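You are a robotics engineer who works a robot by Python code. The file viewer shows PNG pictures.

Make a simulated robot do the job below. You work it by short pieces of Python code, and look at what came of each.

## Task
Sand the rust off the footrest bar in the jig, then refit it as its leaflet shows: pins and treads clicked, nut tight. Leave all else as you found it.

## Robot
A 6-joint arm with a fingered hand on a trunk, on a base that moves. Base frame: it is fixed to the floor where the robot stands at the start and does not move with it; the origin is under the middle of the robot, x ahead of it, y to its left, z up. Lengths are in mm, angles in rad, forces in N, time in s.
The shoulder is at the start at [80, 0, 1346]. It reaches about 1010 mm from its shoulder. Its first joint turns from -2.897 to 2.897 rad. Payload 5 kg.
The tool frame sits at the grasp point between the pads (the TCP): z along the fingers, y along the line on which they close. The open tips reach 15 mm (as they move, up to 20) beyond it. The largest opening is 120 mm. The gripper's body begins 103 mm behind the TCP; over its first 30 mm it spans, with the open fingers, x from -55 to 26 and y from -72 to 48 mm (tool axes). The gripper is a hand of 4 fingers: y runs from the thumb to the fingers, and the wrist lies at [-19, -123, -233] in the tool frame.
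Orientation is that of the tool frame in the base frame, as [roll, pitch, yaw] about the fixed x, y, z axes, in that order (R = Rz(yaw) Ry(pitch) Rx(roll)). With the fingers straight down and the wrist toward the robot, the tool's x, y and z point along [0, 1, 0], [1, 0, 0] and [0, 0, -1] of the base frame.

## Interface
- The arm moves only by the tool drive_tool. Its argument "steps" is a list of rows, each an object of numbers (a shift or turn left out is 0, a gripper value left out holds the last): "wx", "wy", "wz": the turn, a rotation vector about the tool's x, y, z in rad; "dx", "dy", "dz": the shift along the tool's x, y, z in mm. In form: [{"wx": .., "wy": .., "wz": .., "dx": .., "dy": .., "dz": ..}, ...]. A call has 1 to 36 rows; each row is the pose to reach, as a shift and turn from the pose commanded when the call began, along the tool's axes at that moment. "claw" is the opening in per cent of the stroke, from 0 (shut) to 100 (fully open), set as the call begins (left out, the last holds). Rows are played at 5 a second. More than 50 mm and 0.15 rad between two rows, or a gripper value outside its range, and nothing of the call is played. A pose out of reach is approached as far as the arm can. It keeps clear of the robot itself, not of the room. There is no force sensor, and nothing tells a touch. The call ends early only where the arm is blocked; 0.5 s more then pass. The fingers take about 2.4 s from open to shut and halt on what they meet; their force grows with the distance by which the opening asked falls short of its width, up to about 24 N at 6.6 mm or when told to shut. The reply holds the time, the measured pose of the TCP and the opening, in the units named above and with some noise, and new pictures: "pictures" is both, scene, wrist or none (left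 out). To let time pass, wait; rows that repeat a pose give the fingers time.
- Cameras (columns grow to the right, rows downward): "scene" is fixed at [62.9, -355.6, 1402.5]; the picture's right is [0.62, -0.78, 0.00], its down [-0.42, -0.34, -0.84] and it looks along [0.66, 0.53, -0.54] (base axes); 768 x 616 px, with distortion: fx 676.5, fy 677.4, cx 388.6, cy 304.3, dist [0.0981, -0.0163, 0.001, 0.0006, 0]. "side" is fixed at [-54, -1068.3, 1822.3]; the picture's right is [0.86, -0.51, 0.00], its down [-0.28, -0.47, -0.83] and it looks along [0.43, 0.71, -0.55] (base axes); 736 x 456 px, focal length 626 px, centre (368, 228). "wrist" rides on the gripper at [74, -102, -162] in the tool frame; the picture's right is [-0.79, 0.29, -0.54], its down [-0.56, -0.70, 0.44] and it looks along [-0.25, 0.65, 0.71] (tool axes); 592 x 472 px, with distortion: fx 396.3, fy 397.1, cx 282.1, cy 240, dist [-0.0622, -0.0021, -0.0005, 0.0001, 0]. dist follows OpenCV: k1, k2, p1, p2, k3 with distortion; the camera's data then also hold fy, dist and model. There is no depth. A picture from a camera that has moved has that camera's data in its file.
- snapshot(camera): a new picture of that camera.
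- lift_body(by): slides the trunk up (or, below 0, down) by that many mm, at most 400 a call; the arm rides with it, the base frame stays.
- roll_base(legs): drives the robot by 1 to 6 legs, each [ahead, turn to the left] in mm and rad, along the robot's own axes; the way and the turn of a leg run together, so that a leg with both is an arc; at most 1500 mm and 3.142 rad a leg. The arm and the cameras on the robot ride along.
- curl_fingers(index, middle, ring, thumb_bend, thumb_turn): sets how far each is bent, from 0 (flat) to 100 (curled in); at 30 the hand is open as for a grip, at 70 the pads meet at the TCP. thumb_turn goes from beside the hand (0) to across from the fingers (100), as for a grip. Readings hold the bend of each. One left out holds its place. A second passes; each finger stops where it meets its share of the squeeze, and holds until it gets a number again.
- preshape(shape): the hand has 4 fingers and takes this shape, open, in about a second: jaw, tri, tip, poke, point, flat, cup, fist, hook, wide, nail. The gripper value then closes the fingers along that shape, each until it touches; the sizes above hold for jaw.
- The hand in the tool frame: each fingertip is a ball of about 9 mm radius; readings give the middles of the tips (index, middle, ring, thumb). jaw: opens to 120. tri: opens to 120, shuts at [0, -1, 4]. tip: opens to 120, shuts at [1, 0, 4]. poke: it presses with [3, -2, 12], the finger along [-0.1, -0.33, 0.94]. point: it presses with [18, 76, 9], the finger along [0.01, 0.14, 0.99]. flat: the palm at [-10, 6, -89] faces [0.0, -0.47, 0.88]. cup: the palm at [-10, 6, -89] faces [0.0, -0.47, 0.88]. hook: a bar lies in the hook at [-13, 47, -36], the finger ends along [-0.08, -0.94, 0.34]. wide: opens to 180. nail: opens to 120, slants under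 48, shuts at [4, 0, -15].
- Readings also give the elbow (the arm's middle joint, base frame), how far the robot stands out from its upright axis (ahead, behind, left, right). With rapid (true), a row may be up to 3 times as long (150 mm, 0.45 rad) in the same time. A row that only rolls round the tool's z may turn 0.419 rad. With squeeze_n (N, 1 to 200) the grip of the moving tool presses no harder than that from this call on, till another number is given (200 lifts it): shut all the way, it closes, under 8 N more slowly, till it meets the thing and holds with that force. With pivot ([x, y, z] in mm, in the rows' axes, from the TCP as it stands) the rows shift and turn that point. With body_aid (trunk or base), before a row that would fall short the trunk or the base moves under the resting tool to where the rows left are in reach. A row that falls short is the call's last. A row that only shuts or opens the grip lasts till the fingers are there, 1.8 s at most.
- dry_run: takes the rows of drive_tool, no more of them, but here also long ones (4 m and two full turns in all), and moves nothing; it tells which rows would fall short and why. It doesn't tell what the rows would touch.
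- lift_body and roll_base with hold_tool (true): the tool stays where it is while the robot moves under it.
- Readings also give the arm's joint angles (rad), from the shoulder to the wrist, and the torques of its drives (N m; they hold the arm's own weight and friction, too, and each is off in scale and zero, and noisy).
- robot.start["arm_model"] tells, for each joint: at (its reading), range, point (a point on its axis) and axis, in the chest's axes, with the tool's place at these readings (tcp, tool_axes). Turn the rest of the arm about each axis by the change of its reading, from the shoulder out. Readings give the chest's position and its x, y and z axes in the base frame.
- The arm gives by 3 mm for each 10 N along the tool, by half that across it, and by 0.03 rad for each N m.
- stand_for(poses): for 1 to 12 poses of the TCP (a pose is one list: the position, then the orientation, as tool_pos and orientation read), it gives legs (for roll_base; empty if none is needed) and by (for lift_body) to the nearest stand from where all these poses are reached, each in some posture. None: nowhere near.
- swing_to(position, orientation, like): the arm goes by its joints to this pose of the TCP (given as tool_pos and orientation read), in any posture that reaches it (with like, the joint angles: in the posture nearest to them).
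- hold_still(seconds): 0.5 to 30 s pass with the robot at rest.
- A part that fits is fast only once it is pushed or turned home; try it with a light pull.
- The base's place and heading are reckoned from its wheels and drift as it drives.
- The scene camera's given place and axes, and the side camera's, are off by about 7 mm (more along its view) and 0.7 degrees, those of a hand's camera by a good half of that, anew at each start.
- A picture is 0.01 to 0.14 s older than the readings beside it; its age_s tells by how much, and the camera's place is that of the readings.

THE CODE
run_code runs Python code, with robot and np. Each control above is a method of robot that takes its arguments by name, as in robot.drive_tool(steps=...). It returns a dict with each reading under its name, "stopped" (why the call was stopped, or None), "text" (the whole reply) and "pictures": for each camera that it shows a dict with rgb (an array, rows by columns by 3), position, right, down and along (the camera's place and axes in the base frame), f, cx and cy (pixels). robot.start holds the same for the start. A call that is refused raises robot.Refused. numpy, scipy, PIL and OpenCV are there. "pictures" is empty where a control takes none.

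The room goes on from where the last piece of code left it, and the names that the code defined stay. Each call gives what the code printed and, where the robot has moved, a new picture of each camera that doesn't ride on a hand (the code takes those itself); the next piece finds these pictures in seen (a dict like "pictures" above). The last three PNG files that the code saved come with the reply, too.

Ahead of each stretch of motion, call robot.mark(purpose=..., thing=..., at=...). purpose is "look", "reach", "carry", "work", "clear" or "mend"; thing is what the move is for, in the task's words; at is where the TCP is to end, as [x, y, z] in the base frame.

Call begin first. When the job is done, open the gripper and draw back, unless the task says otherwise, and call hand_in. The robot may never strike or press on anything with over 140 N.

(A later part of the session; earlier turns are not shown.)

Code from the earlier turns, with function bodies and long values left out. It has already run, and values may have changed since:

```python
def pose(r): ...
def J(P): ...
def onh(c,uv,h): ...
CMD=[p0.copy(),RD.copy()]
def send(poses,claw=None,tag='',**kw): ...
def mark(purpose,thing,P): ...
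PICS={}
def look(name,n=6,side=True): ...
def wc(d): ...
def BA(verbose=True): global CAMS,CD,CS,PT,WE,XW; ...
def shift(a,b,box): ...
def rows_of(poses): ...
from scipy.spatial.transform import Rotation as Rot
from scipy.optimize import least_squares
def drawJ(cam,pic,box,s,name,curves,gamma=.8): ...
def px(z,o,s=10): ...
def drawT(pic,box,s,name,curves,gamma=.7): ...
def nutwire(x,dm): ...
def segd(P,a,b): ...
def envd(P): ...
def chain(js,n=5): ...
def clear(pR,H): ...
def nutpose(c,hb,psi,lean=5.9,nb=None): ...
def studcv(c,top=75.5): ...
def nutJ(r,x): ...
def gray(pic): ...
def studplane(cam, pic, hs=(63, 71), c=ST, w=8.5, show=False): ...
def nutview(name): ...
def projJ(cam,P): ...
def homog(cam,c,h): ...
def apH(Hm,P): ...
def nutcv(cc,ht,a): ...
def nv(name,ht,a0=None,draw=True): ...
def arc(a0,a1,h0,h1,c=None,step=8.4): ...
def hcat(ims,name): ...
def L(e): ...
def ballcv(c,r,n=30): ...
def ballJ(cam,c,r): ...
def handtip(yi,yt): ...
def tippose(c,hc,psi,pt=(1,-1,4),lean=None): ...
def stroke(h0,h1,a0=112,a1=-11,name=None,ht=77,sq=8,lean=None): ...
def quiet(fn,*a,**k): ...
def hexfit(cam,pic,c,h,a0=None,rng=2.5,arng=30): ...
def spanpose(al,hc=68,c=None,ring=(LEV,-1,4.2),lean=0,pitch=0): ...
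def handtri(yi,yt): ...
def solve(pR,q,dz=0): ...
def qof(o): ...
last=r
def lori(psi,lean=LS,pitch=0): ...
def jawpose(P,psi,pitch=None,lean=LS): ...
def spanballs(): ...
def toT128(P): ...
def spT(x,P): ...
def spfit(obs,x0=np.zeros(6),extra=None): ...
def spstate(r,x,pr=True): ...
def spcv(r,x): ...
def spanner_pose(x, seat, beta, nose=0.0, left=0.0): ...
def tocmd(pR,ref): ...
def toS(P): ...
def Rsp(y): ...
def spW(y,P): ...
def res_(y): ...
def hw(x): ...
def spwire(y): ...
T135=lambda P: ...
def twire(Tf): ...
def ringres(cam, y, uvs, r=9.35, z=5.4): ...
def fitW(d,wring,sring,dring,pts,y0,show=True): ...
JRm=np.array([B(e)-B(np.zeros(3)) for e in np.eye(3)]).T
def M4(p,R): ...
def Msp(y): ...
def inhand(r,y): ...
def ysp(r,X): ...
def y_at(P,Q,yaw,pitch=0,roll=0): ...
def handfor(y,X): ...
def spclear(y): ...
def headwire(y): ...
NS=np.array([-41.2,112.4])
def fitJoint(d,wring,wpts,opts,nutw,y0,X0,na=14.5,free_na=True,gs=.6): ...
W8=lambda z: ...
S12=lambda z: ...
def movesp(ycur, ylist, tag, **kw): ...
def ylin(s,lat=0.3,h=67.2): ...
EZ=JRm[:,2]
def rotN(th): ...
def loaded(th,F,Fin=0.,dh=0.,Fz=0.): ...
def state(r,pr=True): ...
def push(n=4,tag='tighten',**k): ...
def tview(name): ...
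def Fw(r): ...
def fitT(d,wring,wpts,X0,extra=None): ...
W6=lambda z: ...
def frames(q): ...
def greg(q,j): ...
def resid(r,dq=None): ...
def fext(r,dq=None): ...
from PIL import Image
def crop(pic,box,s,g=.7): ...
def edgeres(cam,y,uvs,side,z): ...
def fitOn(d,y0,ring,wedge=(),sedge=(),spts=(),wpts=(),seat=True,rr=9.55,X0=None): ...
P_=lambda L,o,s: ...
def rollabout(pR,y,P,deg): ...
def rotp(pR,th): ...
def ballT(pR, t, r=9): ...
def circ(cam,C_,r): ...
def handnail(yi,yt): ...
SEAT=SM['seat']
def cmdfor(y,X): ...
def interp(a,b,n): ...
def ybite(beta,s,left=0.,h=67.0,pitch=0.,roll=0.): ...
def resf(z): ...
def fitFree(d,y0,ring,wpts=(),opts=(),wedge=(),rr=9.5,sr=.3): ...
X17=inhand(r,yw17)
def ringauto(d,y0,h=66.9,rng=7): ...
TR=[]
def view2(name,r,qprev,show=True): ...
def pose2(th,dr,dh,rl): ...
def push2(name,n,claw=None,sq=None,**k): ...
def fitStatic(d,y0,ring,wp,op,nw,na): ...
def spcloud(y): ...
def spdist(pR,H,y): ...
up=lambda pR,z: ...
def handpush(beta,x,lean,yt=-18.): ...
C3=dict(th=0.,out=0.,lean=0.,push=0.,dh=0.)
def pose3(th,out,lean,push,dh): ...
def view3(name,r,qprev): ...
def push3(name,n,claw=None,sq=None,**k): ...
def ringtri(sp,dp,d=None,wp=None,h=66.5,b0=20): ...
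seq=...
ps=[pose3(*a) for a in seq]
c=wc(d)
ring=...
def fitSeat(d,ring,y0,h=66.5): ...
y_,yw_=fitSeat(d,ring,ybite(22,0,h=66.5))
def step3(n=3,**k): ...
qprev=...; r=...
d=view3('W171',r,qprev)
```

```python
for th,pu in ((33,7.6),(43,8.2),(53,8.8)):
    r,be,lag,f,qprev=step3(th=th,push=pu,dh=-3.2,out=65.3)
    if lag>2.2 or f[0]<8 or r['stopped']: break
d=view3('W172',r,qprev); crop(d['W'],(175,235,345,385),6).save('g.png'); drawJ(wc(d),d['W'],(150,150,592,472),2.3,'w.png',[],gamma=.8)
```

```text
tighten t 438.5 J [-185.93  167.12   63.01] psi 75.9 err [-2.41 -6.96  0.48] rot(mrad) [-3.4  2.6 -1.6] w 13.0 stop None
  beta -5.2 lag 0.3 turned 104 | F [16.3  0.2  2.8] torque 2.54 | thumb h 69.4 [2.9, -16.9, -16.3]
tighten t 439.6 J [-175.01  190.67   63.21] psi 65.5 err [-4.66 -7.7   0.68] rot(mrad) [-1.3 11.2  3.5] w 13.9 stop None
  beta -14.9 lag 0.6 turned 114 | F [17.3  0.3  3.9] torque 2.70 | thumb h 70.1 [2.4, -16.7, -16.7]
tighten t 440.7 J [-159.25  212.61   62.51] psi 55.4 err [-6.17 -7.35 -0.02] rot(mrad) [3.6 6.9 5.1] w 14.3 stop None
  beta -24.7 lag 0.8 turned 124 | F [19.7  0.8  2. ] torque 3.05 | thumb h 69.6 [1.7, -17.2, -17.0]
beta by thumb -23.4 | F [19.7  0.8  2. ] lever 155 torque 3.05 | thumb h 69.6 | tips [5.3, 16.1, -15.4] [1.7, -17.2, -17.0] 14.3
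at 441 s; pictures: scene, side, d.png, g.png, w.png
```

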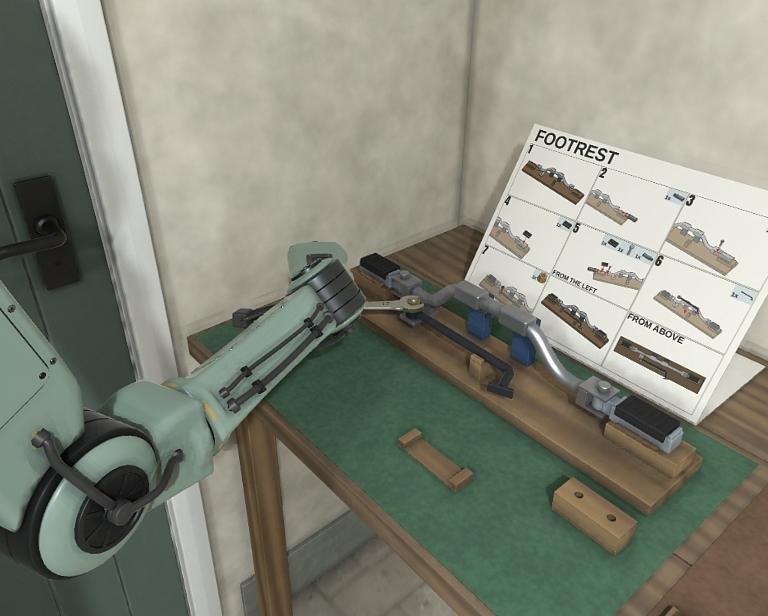

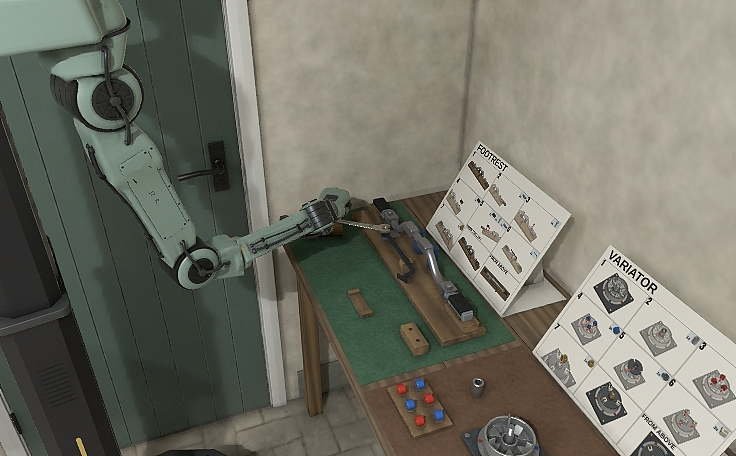

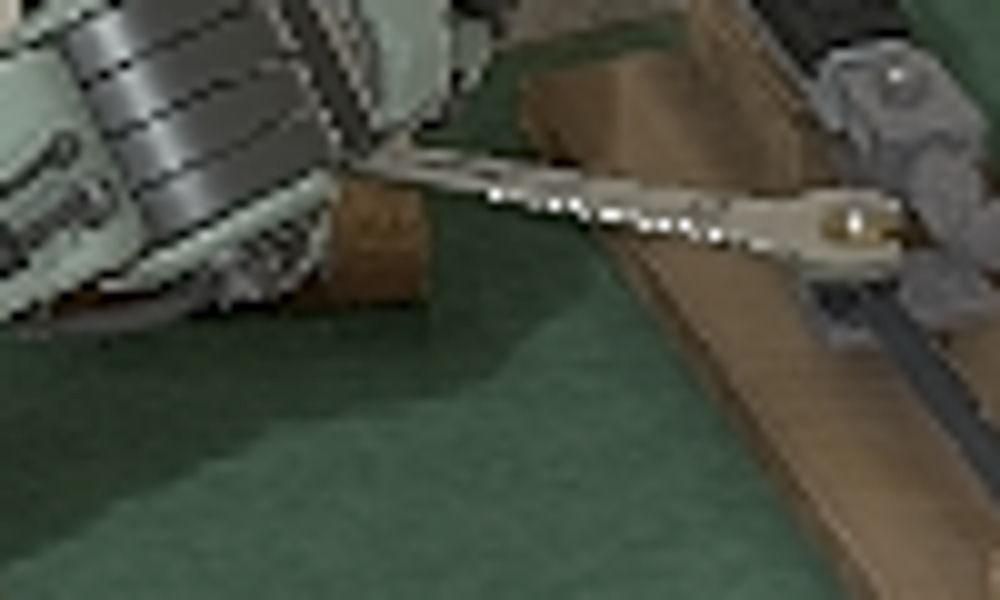

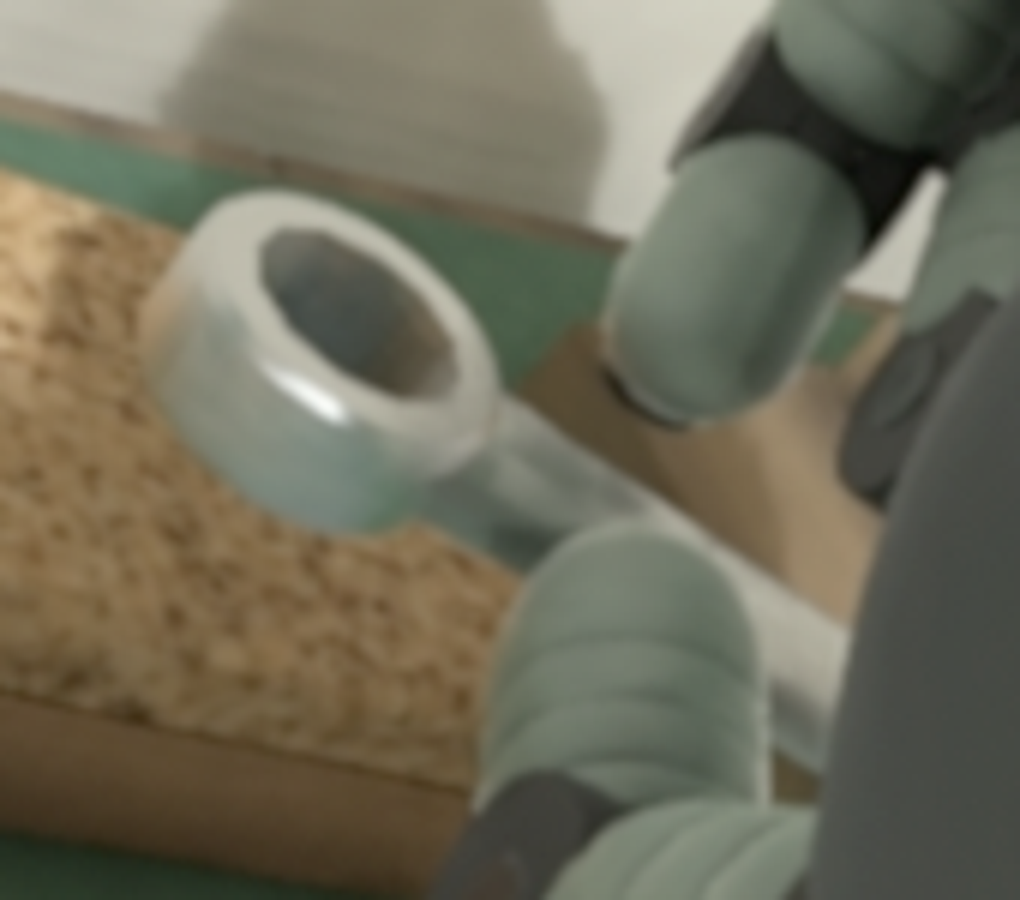

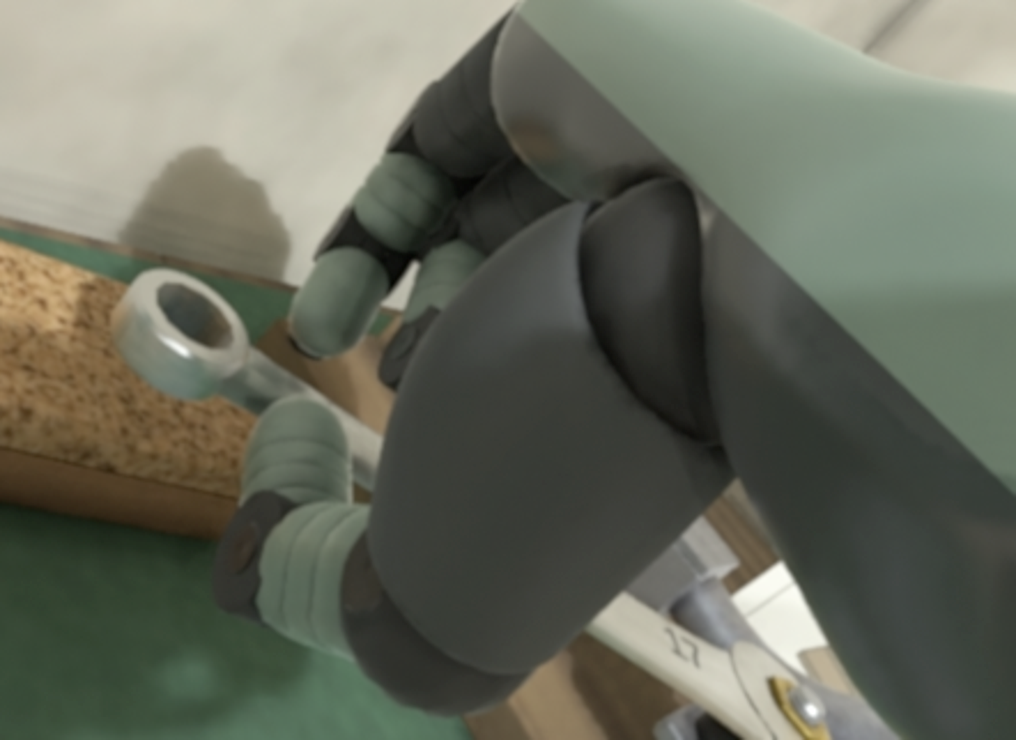

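```python
for th,pu in ((62,10.5),(71,11.3),(80,12)):
    r,be,lag,f,qprev=step3(th=th,push=pu,dh=-3.4,out=65.6)
    if lag>1.8 or f[0]<8 or r['stopped'] or r['fingertips'][3][1]<-21: break
d=view3('W173',r,qprev); crop(d['W'],(175,235,345,385),6).save('g.png'); drawJ(wc(d),d['W'],(150,150,592,472),2.3,'w.png',[],gamma=.8)
```

```text
tighten t 441.7 J [-151.04  221.     63.31] psi 47.1 err [-17.23 -16.49   0.98] rot(mrad) [16.7  9.8 -4.8] w 19.1 stop None
  beta -27.3 lag 7.2 turned 126 | F [53.6 -0.3 -4.4] torque 8.44 | thumb h 66.9 [2.1, -23.4, -16.0]
beta by thumb -26.0 | F [53.6 -0.3 -4.4] lever 157 torque 8.44 | thumb h 66.9 | tips [5.3, 16.1, -15.4] [2.1, -23.4, -16.0] 19.1
at 444 s; pictures: scene, side, d.png, g.png, w.png
```

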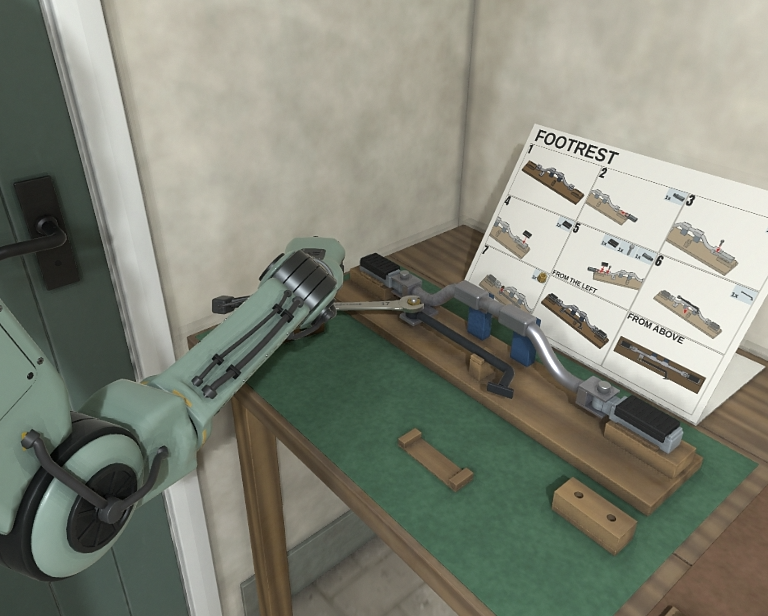

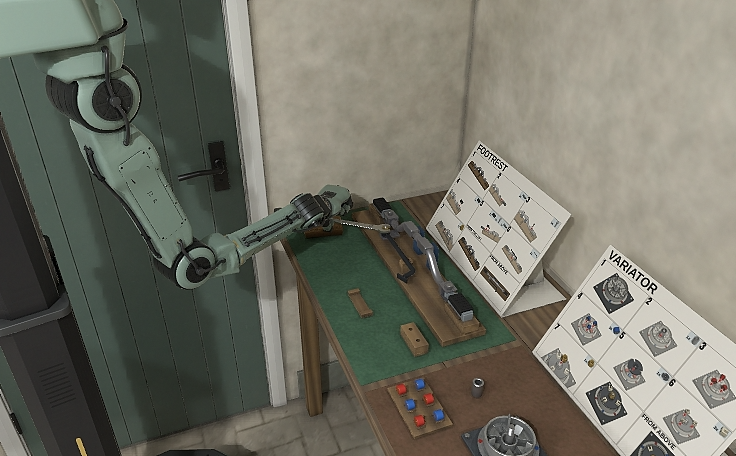

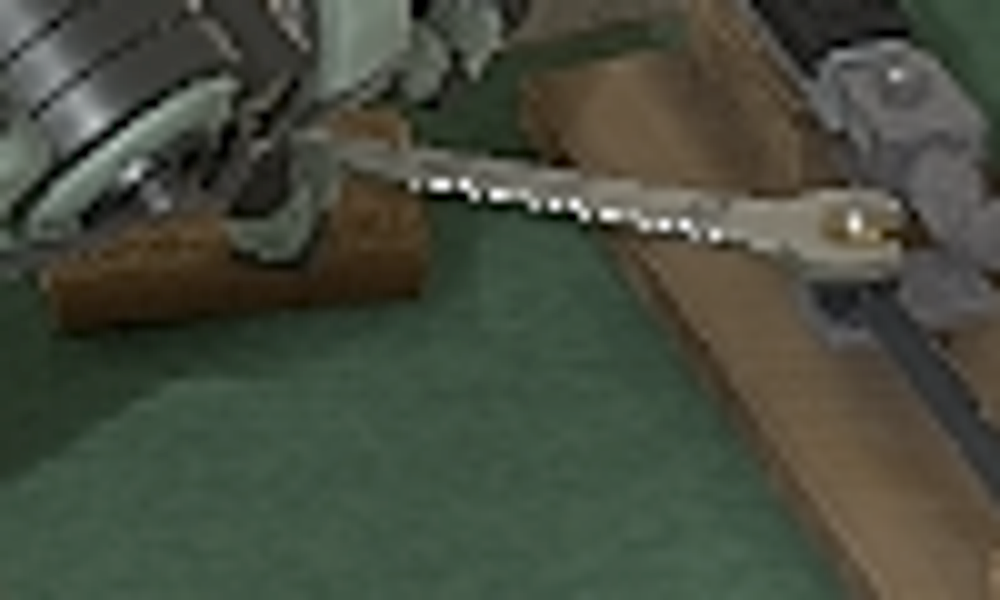

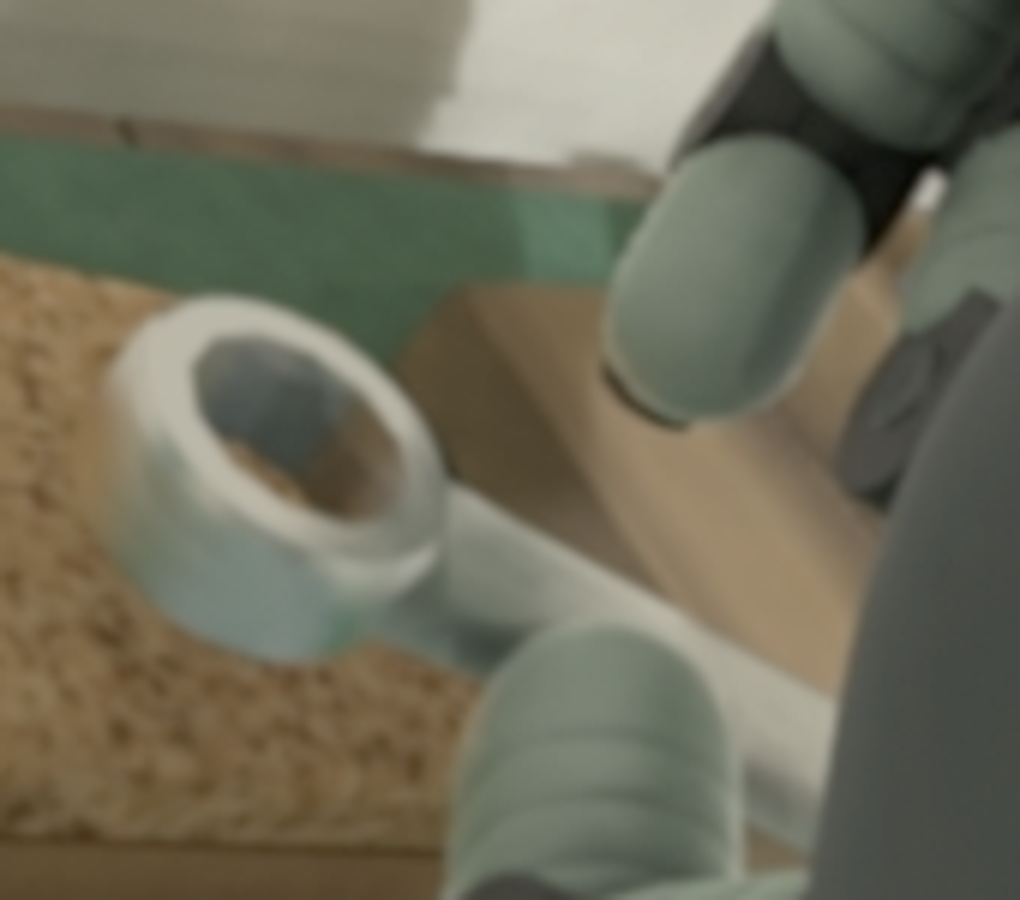

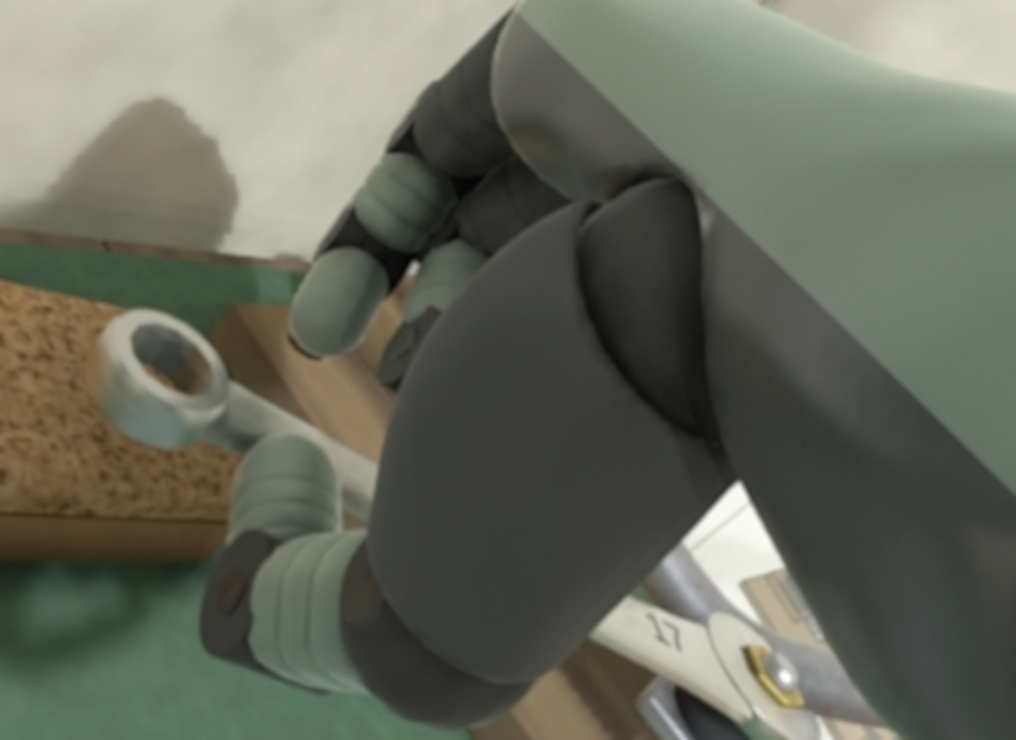

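```python
print('handle shift between the last two pushes',shift(PICS['W172']['D'],d['D'],(345,218,378,234)),shift(PICS['W172']['S'],d['S'],(368,295,425,315)))
def yhand(beta,push,lean,dh=0.):
    y=ybite(beta,0,h=66.3); pR=rollabout(cmdfor(y,X17),y,(90,-7.9,0),lean)
    return pR[0]+push*(JRm@Rsp(y)[:,1])+dh*EZ,pR[1]
OFF=JRm@np.array([-1.2,0.2,0.2])
bE=-25.2
fin=yhand(bE,2.6,-2.5)
ref=pose3(52.7,0,-8,4.2,-.5); print('ends',J(fin[0]).round(1),J(ref[0]).round(1),Rot.from_matrix(fin[1]@ref[1].T).as_rotvec(degrees=True).round(1))
seq=[(56.5,65.5,25,8,-3.2),(52.7,63,25,5.2,-3),(52.7,53,25,4.6,-2.8),(52.7,39,24,4.4,-2.5),(52.7,25,21,4.4,-2.1),(52.7,12,15,4.4,-1.6),(52.7,4,7.5,4.3,-1.1)]
ps=[pose3(*a) for a in seq]; ps+=interp(ps[-1],fin,3)[:]
for p_ in ps: print(J(p_[0]).round(1),(JRm.T@p_[1][:,1]).round(2),clear(p_,handnail(16,-18)))
print(robot.dry_run(steps=rows_of(ps))['text'][:40])
```

```text
handle shift between the last two pushes (array([0., 0.]), 0.9567018747329712) (array([-0.12,  0.  ]), 0.966474175453186)
ends [-106.1  174.6   59.5] [-107.8  172.2   59. ] [-1.5 -2.2 -1.2]
[-147.   226.1   62.5] [0.54 0.7  0.47] (85.7, 'board', 'rPIP')
[-154.1  215.1   62.7] [0.49 0.73 0.47] (88.8, 'board', 'rPIP')
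[-146.7  208.4   62.9] [0.49 0.73 0.47] (85.7, 'board', 'rPIP')
[-136.   199.3   63. ] [0.5  0.74 0.45] (80.0, 'board', 'itip')
[-125.3  190.4   62.8] [0.51 0.76 0.41] (69.9, 'plate', 'rDIP')
[-115.4  181.9   62.1] [0.54 0.79 0.31] (60.8, 'tread', 'rPIP')
[-109.7  176.3   61.1] [0.56 0.81 0.18] (51.2, 'clevis', 'rPIP')
[-108.5  175.7   60.5] [0.57 0.82 0.1 ] (47.6, 'clevis', 'rPIP')
[-107.3  175.2   60. ] [0.58 0.81 0.01] (44.0, 'clevis', 'rPIP')
[-106.1  174.6   59.5] [ 0.59  0.81 -0.08] (40.2, 'tread', 'rPIP')
every row is in reach
fingertips at the
at 446 s; pictures: scene, side
```

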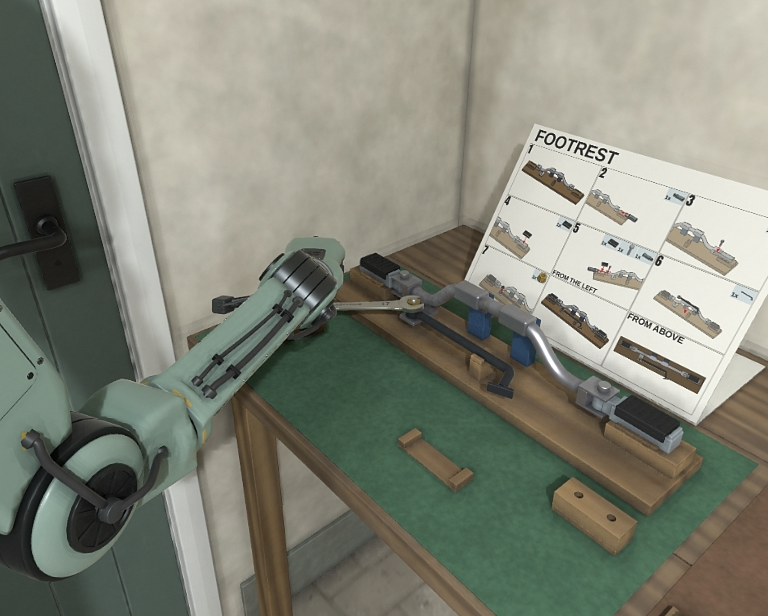

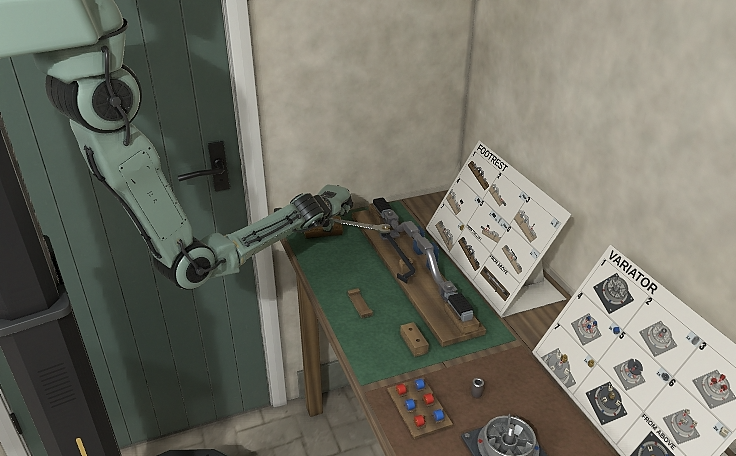

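```python
ref=pose3(52.7,0,-8,3.3,-.5); TT_=np.array([3,-17.5,-15.5])
fin=(ref[0]+ref[1]@TT_-fin[1]@TT_,fin[1])
ps=[pose3(*a) for a in seq]; ps+=interp(ps[-1],fin,3)
assert robot.dry_run(steps=rows_of(ps))['text'].startswith('every')
mark('work','spanner',J(ps[-1][0])); qprev=np.array(last['joint angles'])
r=send(ps,None,'slide in'); d=view3('W174',r,qprev)
c=wc(d); y_,s_=ringauto(d,ybite(-25.2,0)); print(y_.round(1),s_)
drawJ(c,d['W'],(50,150,505,472),2.1,'w.png',spwire(ysp(r,X17)),gamma=.8)
ims=[crop(PICS[k]['W'],(235,270,325,370),6) for k in ('W163','W174')]
W_=Image.new('RGB',(1080,600))
for i,im in enumerate(ims): W_.paste(im,(i*540,0))
W_.save('g.png'); drawJ(CS,d['S'],(270,270,440,345),6,'s.png',[],gamma=.7)
```

```text
slide in t 450.2 J [-114.42  170.71   56.71] psi 53.9 err [-7.02 -0.23 -2.51] rot(mrad) [-0.6 10.6  3.1] w 11.9 stop None
beta by thumb -24.7 | F [ 8.7 -6.4  2.7] lever 95 torque 0.83 | thumb h 73.5 | tips [4.5, 15.9, -14.9] [2.1, -16.0, -15.6] 11.9
[-188.1  224.9   70.6  -37.5    1.2   -5. ] 9.409352231845942
at 450 s; pictures: scene, side, w.png, g.png, s.png
```

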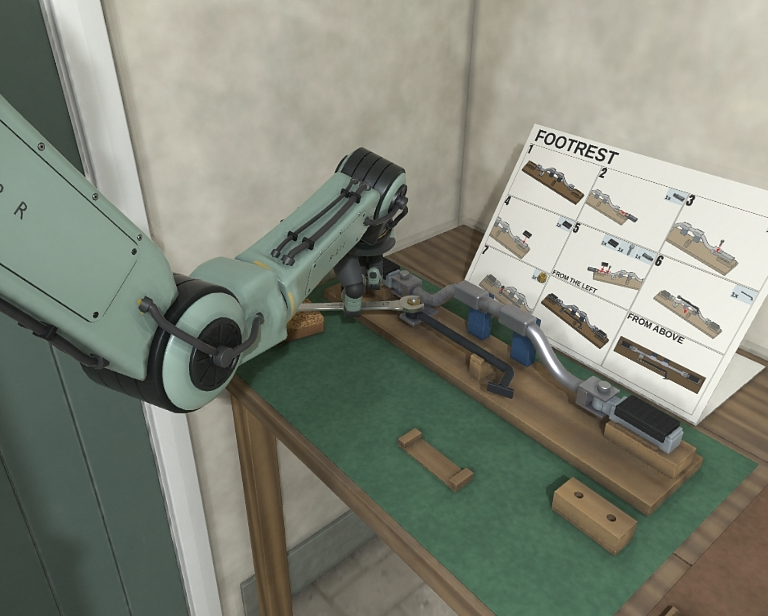

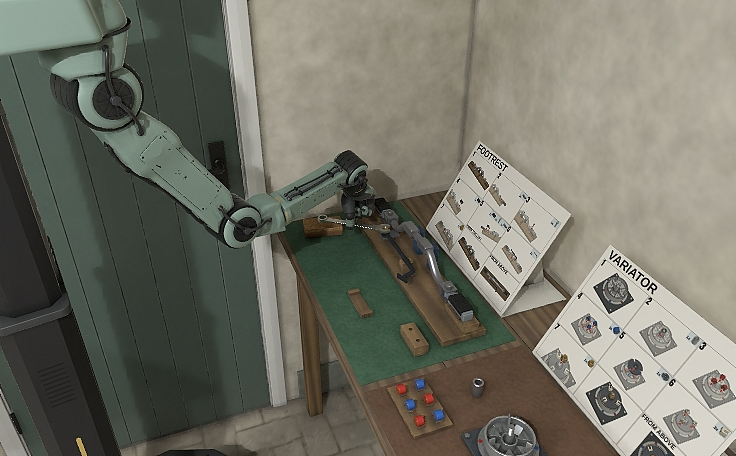

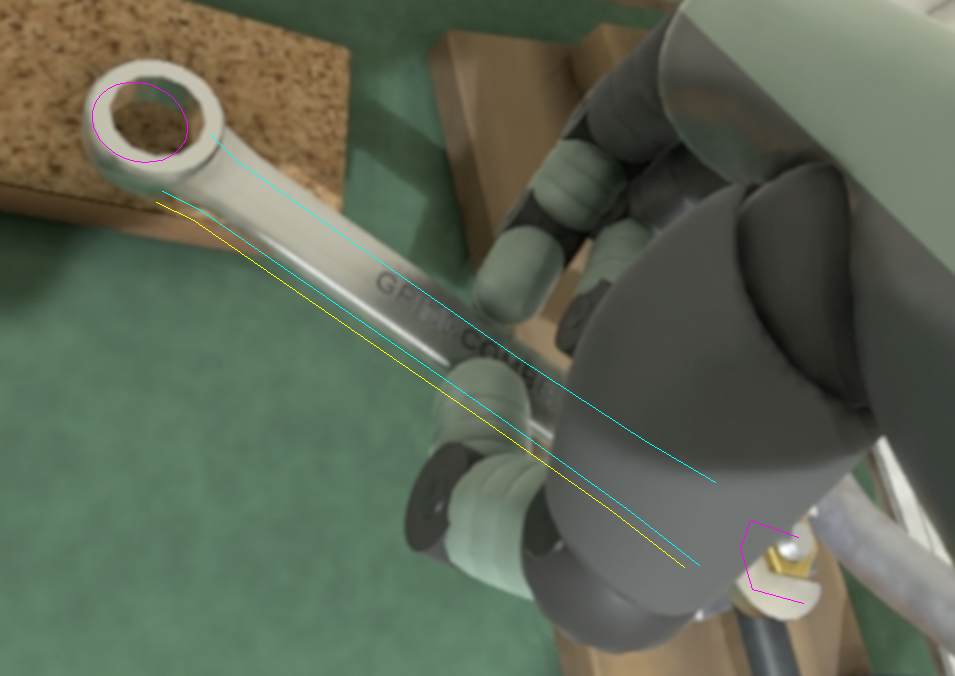

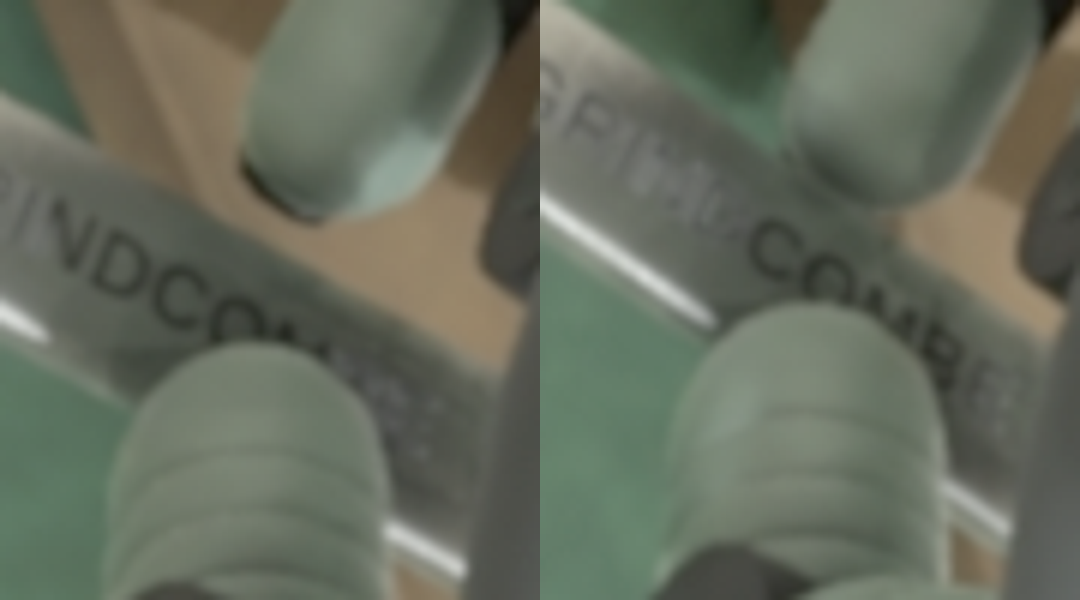

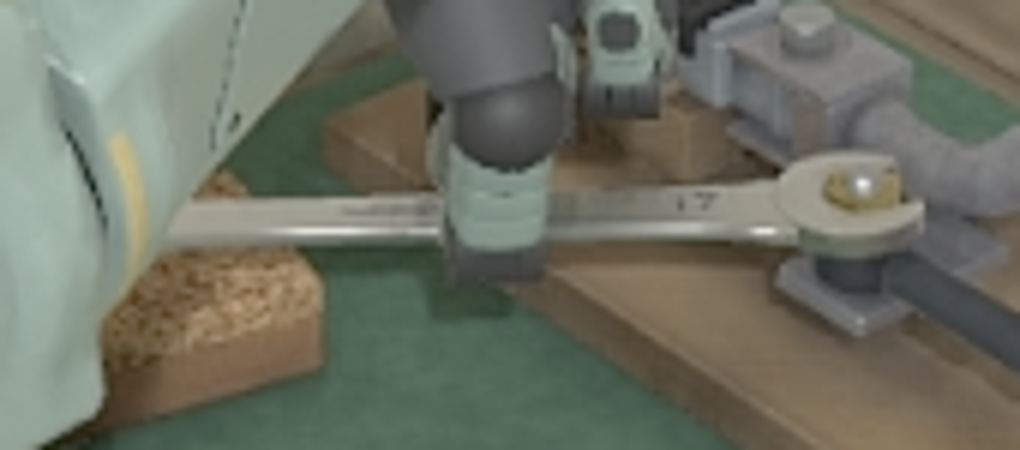

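```python
print(J(CMD[0]).round(1))
OFF=JRm@np.array([-1.8,0.8,-0.2])
yU=ybite(-22.2,0.3,h=66.6)
Xm=X17.copy(); Xm[1,3]+=.8; Xm[2,3]-=1.2
tg=cmdfor(yU,Xm); print(J(tg[0]).round(1),Rot.from_matrix(tg[1]@CMD[1].T).as_rotvec(degrees=True).round(1))
a_=(CMD[0].copy(),CMD[1].copy()); ii=interp(a_,tg,10)
ps=[ii[0],ii[1],ii[3],ii[6],ii[9]]
mark('work','spanner',J(tg[0])); qprev=np.array(last['joint angles'])
r=send(ps,0,'unload',squeeze_n=9); print(r['fingertips'],r['gripper_width'],fext(r,np.array(r['joint angles'])-qprev))
d=look('W175'); c=wc(d); yy=ysp(r,X17); print(yy.round(1),spW(yy,SEAT).round(1))
drawJ(c,d['W'],(50,150,505,472),2.1,'w.png',spwire(yy),gamma=.8)
ims=[crop(PICS[k]['W'],(235,270,325,370),6) for k in ('W167','W175')]
W_=Image.new('RGB',(1080,600))
for i,im in enumerate(ims): W_.paste(im,(i*540,0))
W_.save('g.png'); drawJ(c,d['W'],(72,165,172,245),10,'w2.png',spwire(yy),gamma=.7)
```

```text
[-107.4  170.9   59.2]
[-110.8  168.    59.6] [ 1.7 -1.8  3. ]
unload t 451.6 J [-113.23  168.48   59.31] psi 56.7 err [-2.45  0.5  -0.25] rot(mrad) [1.  9.9 5. ] w 10.7 stop None
[[5.7, 13.5, -14.2], [-11.9, -3.6, -63.0], [-32.5, -6.9, -71.8], [5.3, -17.2, -14.9]] 10.7 [ 0.9 -2.7  2.3]
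[-191.9  220.7   66.3  -36.4    0.6   -0.1] [-42.8 111.1  64.5]
at 452 s; pictures: scene, side, w.png, g.png, w2.png
```

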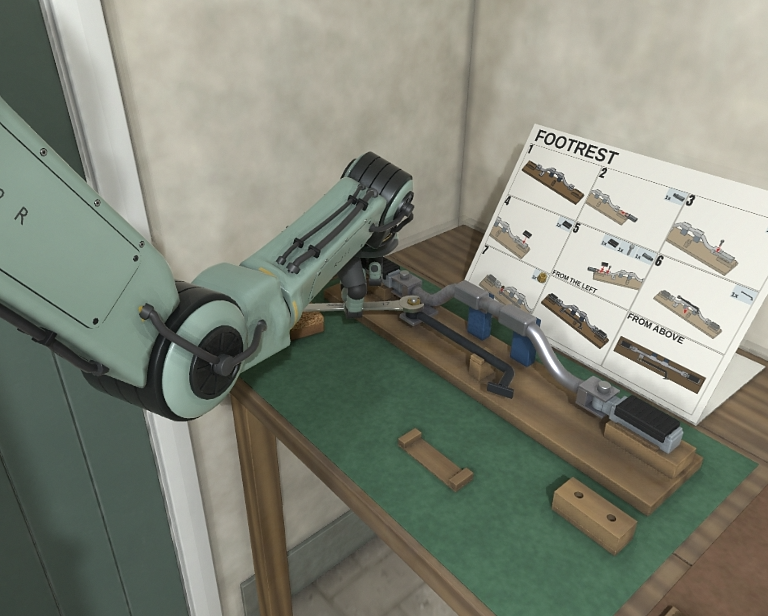

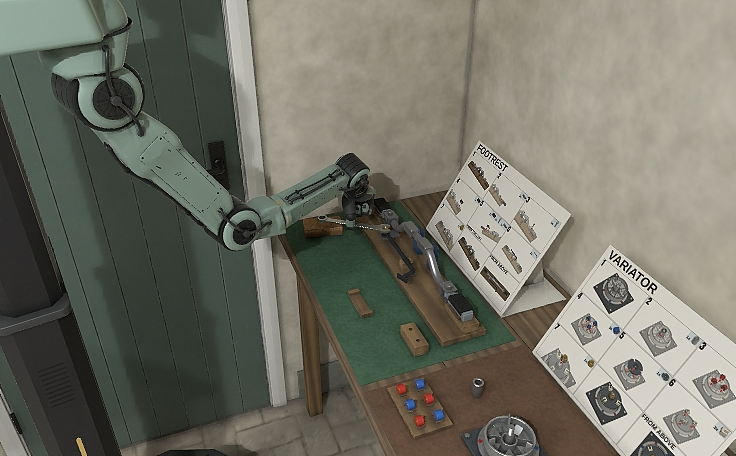

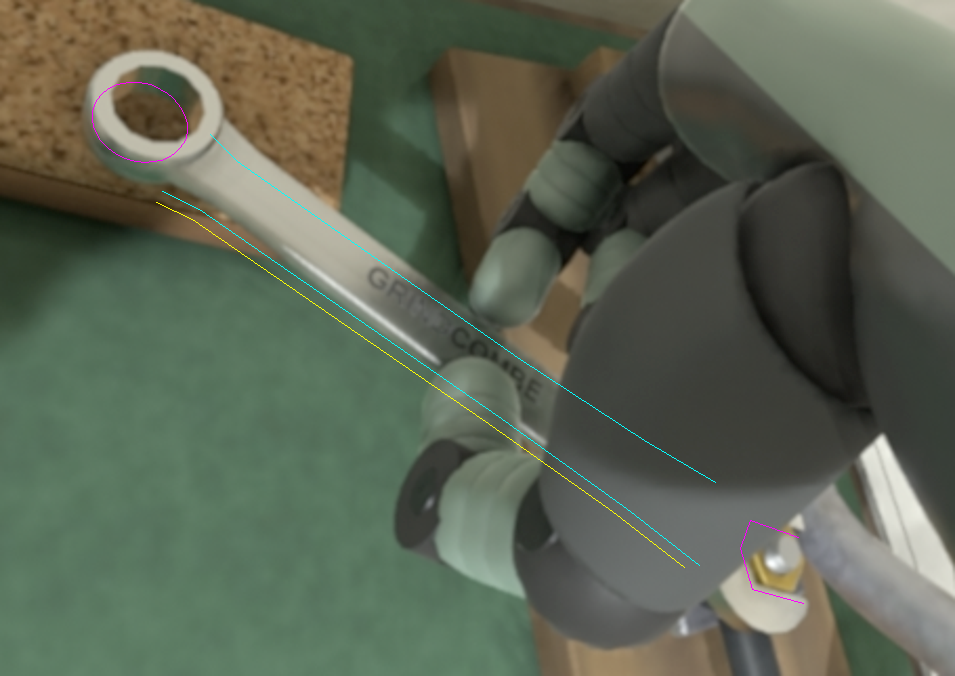

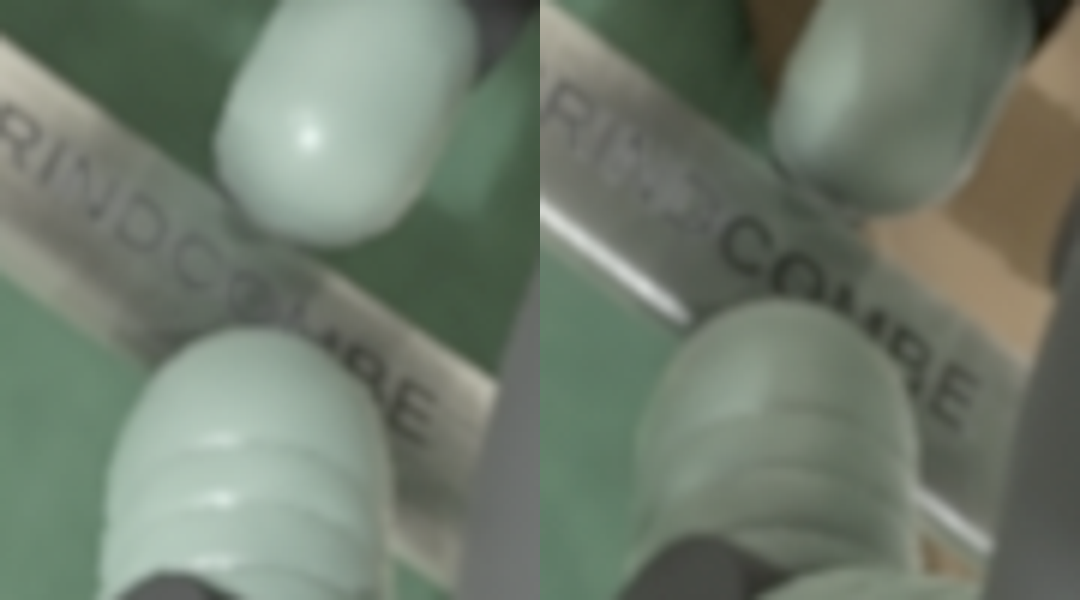

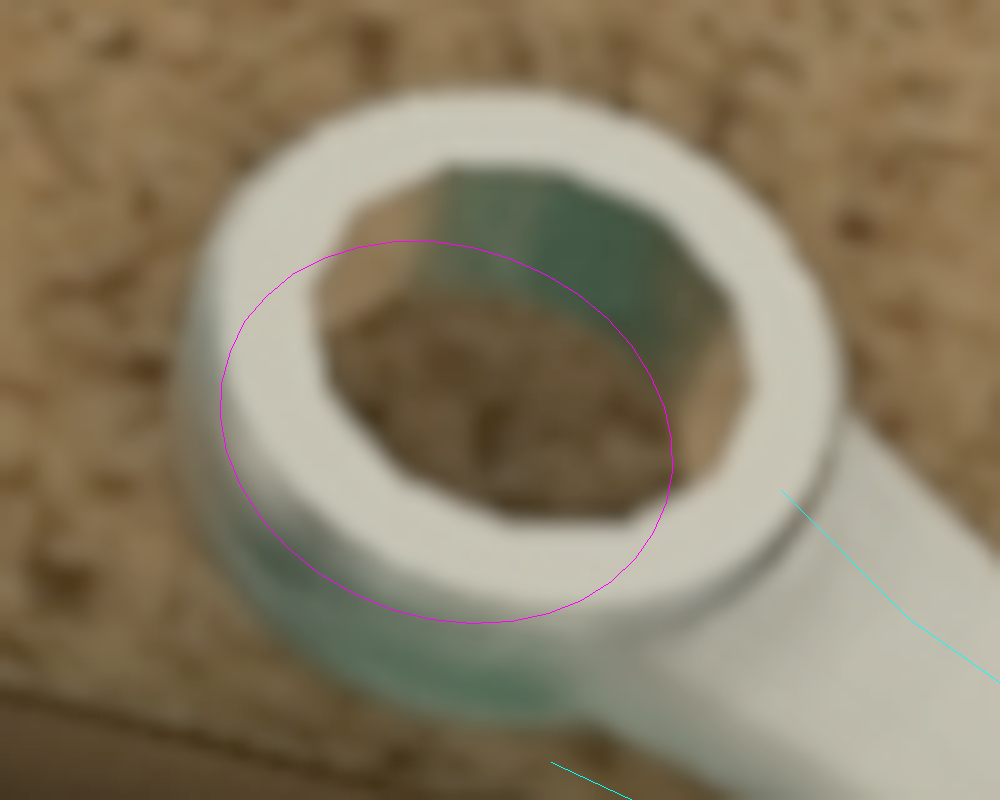

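```python
ring=P_([(312,292),(352,212),(447,162),(560,172),(662,218),(733,295),(753,388),(720,473),(635,522),(515,523),(403,477),(328,392)],(72,165),10)
y19,yw19=fitSeat(d,ring,ybite(-23,0)); X19=inhand(r,yw19); print(X19.round(2))
def box(u0,u1,v0,v1,h): return [(u0,v0,h),(u1,v0,h),(u1,v1,h),(u0,v1,h),(u0,v0,h)]
yR=np.array([-196.4,1.7,15.9,-90,0,0.])
cv=[(box(-211,-182,-53,-41,13),'red'),(box(-211,-182,-141,-128,13),'red')]
drawJ(CS,d['S'],(385,418,485,498),10,'s.png',cv,gamma=.8)
print([k for k in PICS][:6])
k0=[k for k in PICS if isinstance(PICS[k],dict) and 'S' in PICS[k]][0]
drawJ(CS,robot.start['pictures']['scene'],(355,385,515,525),6,'s0.png',spwire(yR),gamma=.8)
for uv in [(130,205),(302,100),(368,147),(195,252),(640,615),(815,497),(885,547),(712,670)]: print(np.round(onh(CS,px(uv,(385,418),10),13),1),end=' ')
```

```text
y [-188.7  224.1   68.3  -37.2    0.5   -1.6    0.    -0.    -0.1] beta -23.3 sd [1.1 1.5 2.2 0.6 0.8 1.9] thumb in spanner [ 89.7 -15.8   6.8] index [87.2 14.8  5.9]
[[-1.   -0.07 -0.   93.75]
 [-0.07  1.   -0.01  4.8 ]
 [ 0.   -0.01 -1.   -8.31]
 [ 0.    0.    0.    1.  ]]
['W1', 'W2', 'W3', 'W4', 'W5', 'W6']
[-211.8  -41.7   13. ] [-182.7  -42.1   13. ] [-182.3  -53.7   13. ] [-211.2  -53.    13. ] [-212.  -129.7   13. ] [-183.1 -130.5   13. ] [-182.6 -141.1   13. ] [-211.6 -140.9   13. ]
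at 452 s; pictures: s.png, s0.png
```

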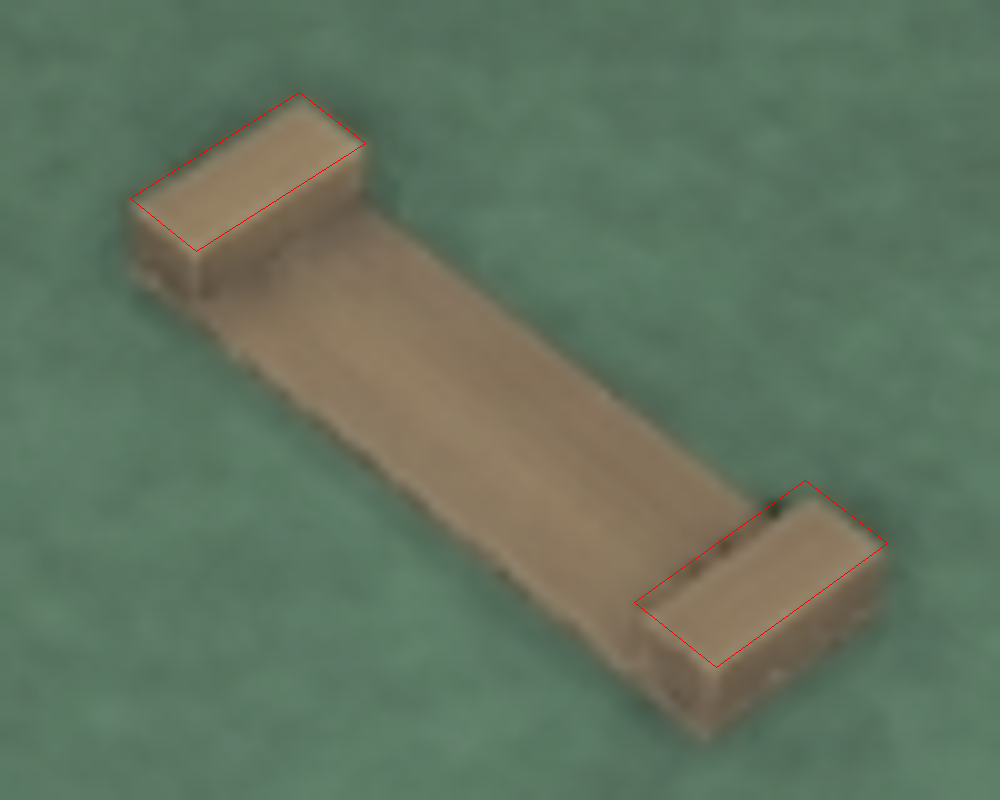

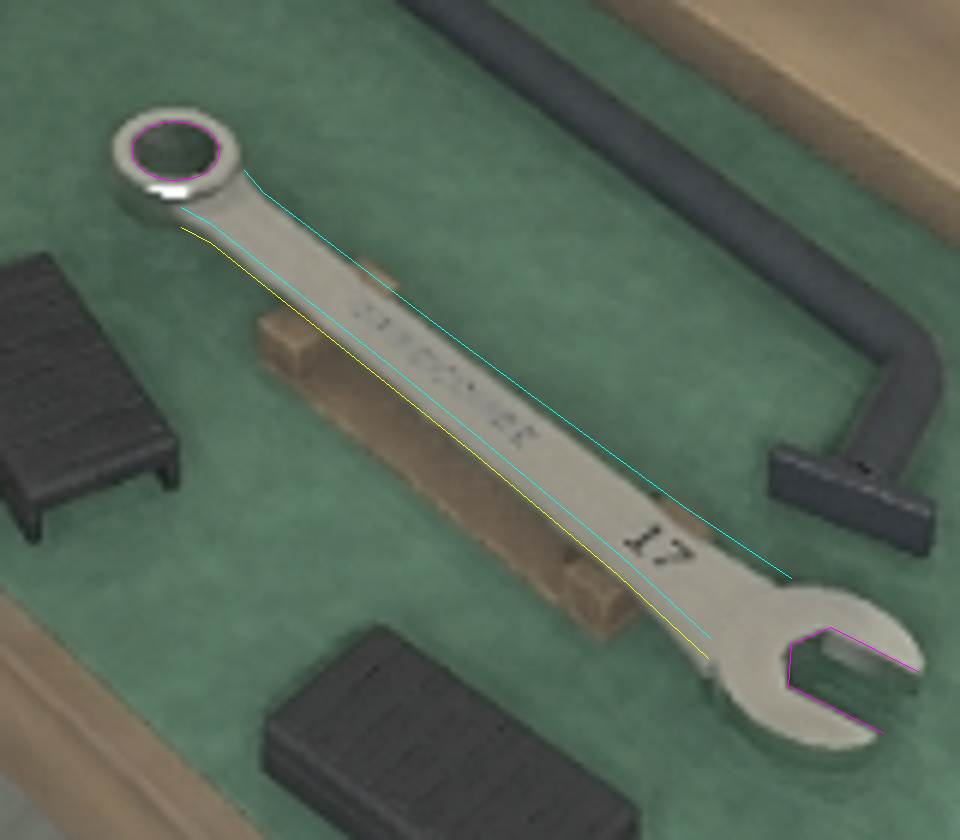

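```python
OFF=JRm@np.array([-1.6,0.4,0.0])
def ymid(P,yaw): return y_at((90,0,0),P,yaw)
g1=spW(ybite(-21.5,30,h=67.5),(90,0,0)); gE=spW(yR,(90,0,0))+np.array([0,0,13.])
ys=[ybite(-22.3,4,h=66.7),ybite(-21.5,11,h=67),ybite(-21.2,20,h=67.3),ybite(-22.5,30,h=67.5,left=-1)]
ctrl=np.array([g1,g1+np.array([-30,2,0.]),gE+np.array([3,95,34.]),gE])
for t in (.12,.24,.35,.45,.55,.65,.74,.82,.89,.95,1.):
    P=(1-t)**3*ctrl[0]+3*(1-t)**2*t*ctrl[1]+3*(1-t)*t*t*ctrl[2]+t**3*ctrl[3]
    ys.append(ymid(P,-36.4-53.6*np.interp(t,[0,.12,.82,.95,1],[0,.06,.93,1,1])))
ps=[cmdfor(y_,X19) for y_ in ys]
def nutdist(y):
    P=np.array([spW(y,(x,yy_,0)) for x,yy_ in ((196,11.5),(196,16),(201,-4.4),(199,-11),(190,-17),(186,19))]); return np.linalg.norm(P[:,:2]-NS,axis=1).min().round(0)
print(J(CMD[0]).round(1))
pv=CMD
for y_,p_ in zip(ys,ps):
    print(J(p_[0]).round(0),round(y_[3]),'step',np.linalg.norm(p_[0]-pv[0]).round(0),Rot.from_matrix(p_[1]@pv[1].T).magnitude().round(2),nutdist(y_),spclear(y_),clear(p_,handnail(13,-18))); pv=p_
print(robot.dry_run(steps=rows_of(ps))['text'][:40])
```

```text
[-110.8  168.    59.6]
Traceback (most recent call last):
  File "code292", line 15, in <module>
    print(J(p_[0]).round(0),round(y_[3]),'step',np.linalg.norm(p_[0]-pv[0]).round(0),Rot.from_matrix(p_[1]@pv[1].T).magnitude().round(2),nutdist(y_),spclear(y_),clear(p_,handnail(13,-18))); pv=p_
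                                                                                     ^^^^^^^^^^^^^^^^^^^^^^^^^^^^^^^^^^^^^^^^^^^^^^^^
AttributeError: 'float' object has no attribute 'round'
at 452 s; pictures: none, as the robot has not moved
```

```python
pv=CMD
for y_,p_ in zip(ys,ps):
    print(J(p_[0]).round(0),round(y_[3]),'step',np.linalg.norm(p_[0]-pv[0]).round(0),round(Rot.from_matrix(p_[1]@pv[1].T).magnitude(),2),nutdist(y_),spclear(y_),clear(p_,handnail(13,-18))); pv=p_
print(robot.dry_run(steps=rows_of(ps))['text'][:40])
```

```text
[-116.  168.   59.] -36 step 5.0 0.03 12.0 (4.5, 'rod', 61.3) (51.6, 'clevis', 'rPIP')
[-123.  170.   59.] -35 step 7.0 0.01 9.0 (5.1, 'rod', 61.6) (58.5, 'tread', 'rPIP')
[-132.  173.   59.] -35 step 9.0 0.01 10.0 (8.2, 'rod', 61.9) (64.6, 'plate', 'rPIP')
[-140.  178.   59.] -36 step 10.0 0.02 18.0 (15.3, 'rod', 62.1) (67.0, 'board', 'rPIP')
[-151.  170.   59.] -40 step 13.0 0.06 24.0 (19.3, 'plate', 61.9) (70.6, 'board', 'rPIP')
[-161.  151.   58.] -48 step 22.0 0.14 49.0 (32.3, 'plate', 61.0) (65.7, 'plate', 'rPIP')
[-168.  124.   57.] -55 step 28.0 0.13 81.0 (51.2, 'board', 59.3) (68.5, 'plate', 'rPIP')
[-174.   94.   54.] -62 step 30.0 0.12 118.0 (58.8, 'board', 57.0) (74.6, 'plate', 'rPIP')
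[-180.   61.   51.] -68 step 34.0 0.12 158.0 (59.4, 'foot', 53.8) (81.8, 'board', 'rPIP')
[-184.   26.   47.] -75 step 36.0 0.12 200.0 (54.3, 'foot', 49.5) (83.8, 'board', 'rPIP')
[-188.   -7.   42.] -81 step 33.0 0.1 237.0 (66.1, 'foot', 44.5) (65.8, 'foot', 'rPIP')
[-190.  -35.   36.] -86 step 29.0 0.09 270.0 (85.1, 'foot', 39.1) (56.3, 'foot', 'rPIP')
[-192.  -59.   31.] -88 step 24.0 0.04 293.0 (94.6, 'foot', 33.7) (51.3, 'foot', 'iPIP')
[-193.  -78.   26.] -90 step 20.0 0.03 313.0 (97.1, 'foot', 28.4) (43.9, 'foot', 'iPIP')
[-193.  -93.   21.] -90 step 16.0 0.0 326.0 (98.8, 'foot', 23.5) (42.4, 'foot', 'iPIP')
every row is in reach
fingertips at the
at 452 s; pictures: scene, side
```

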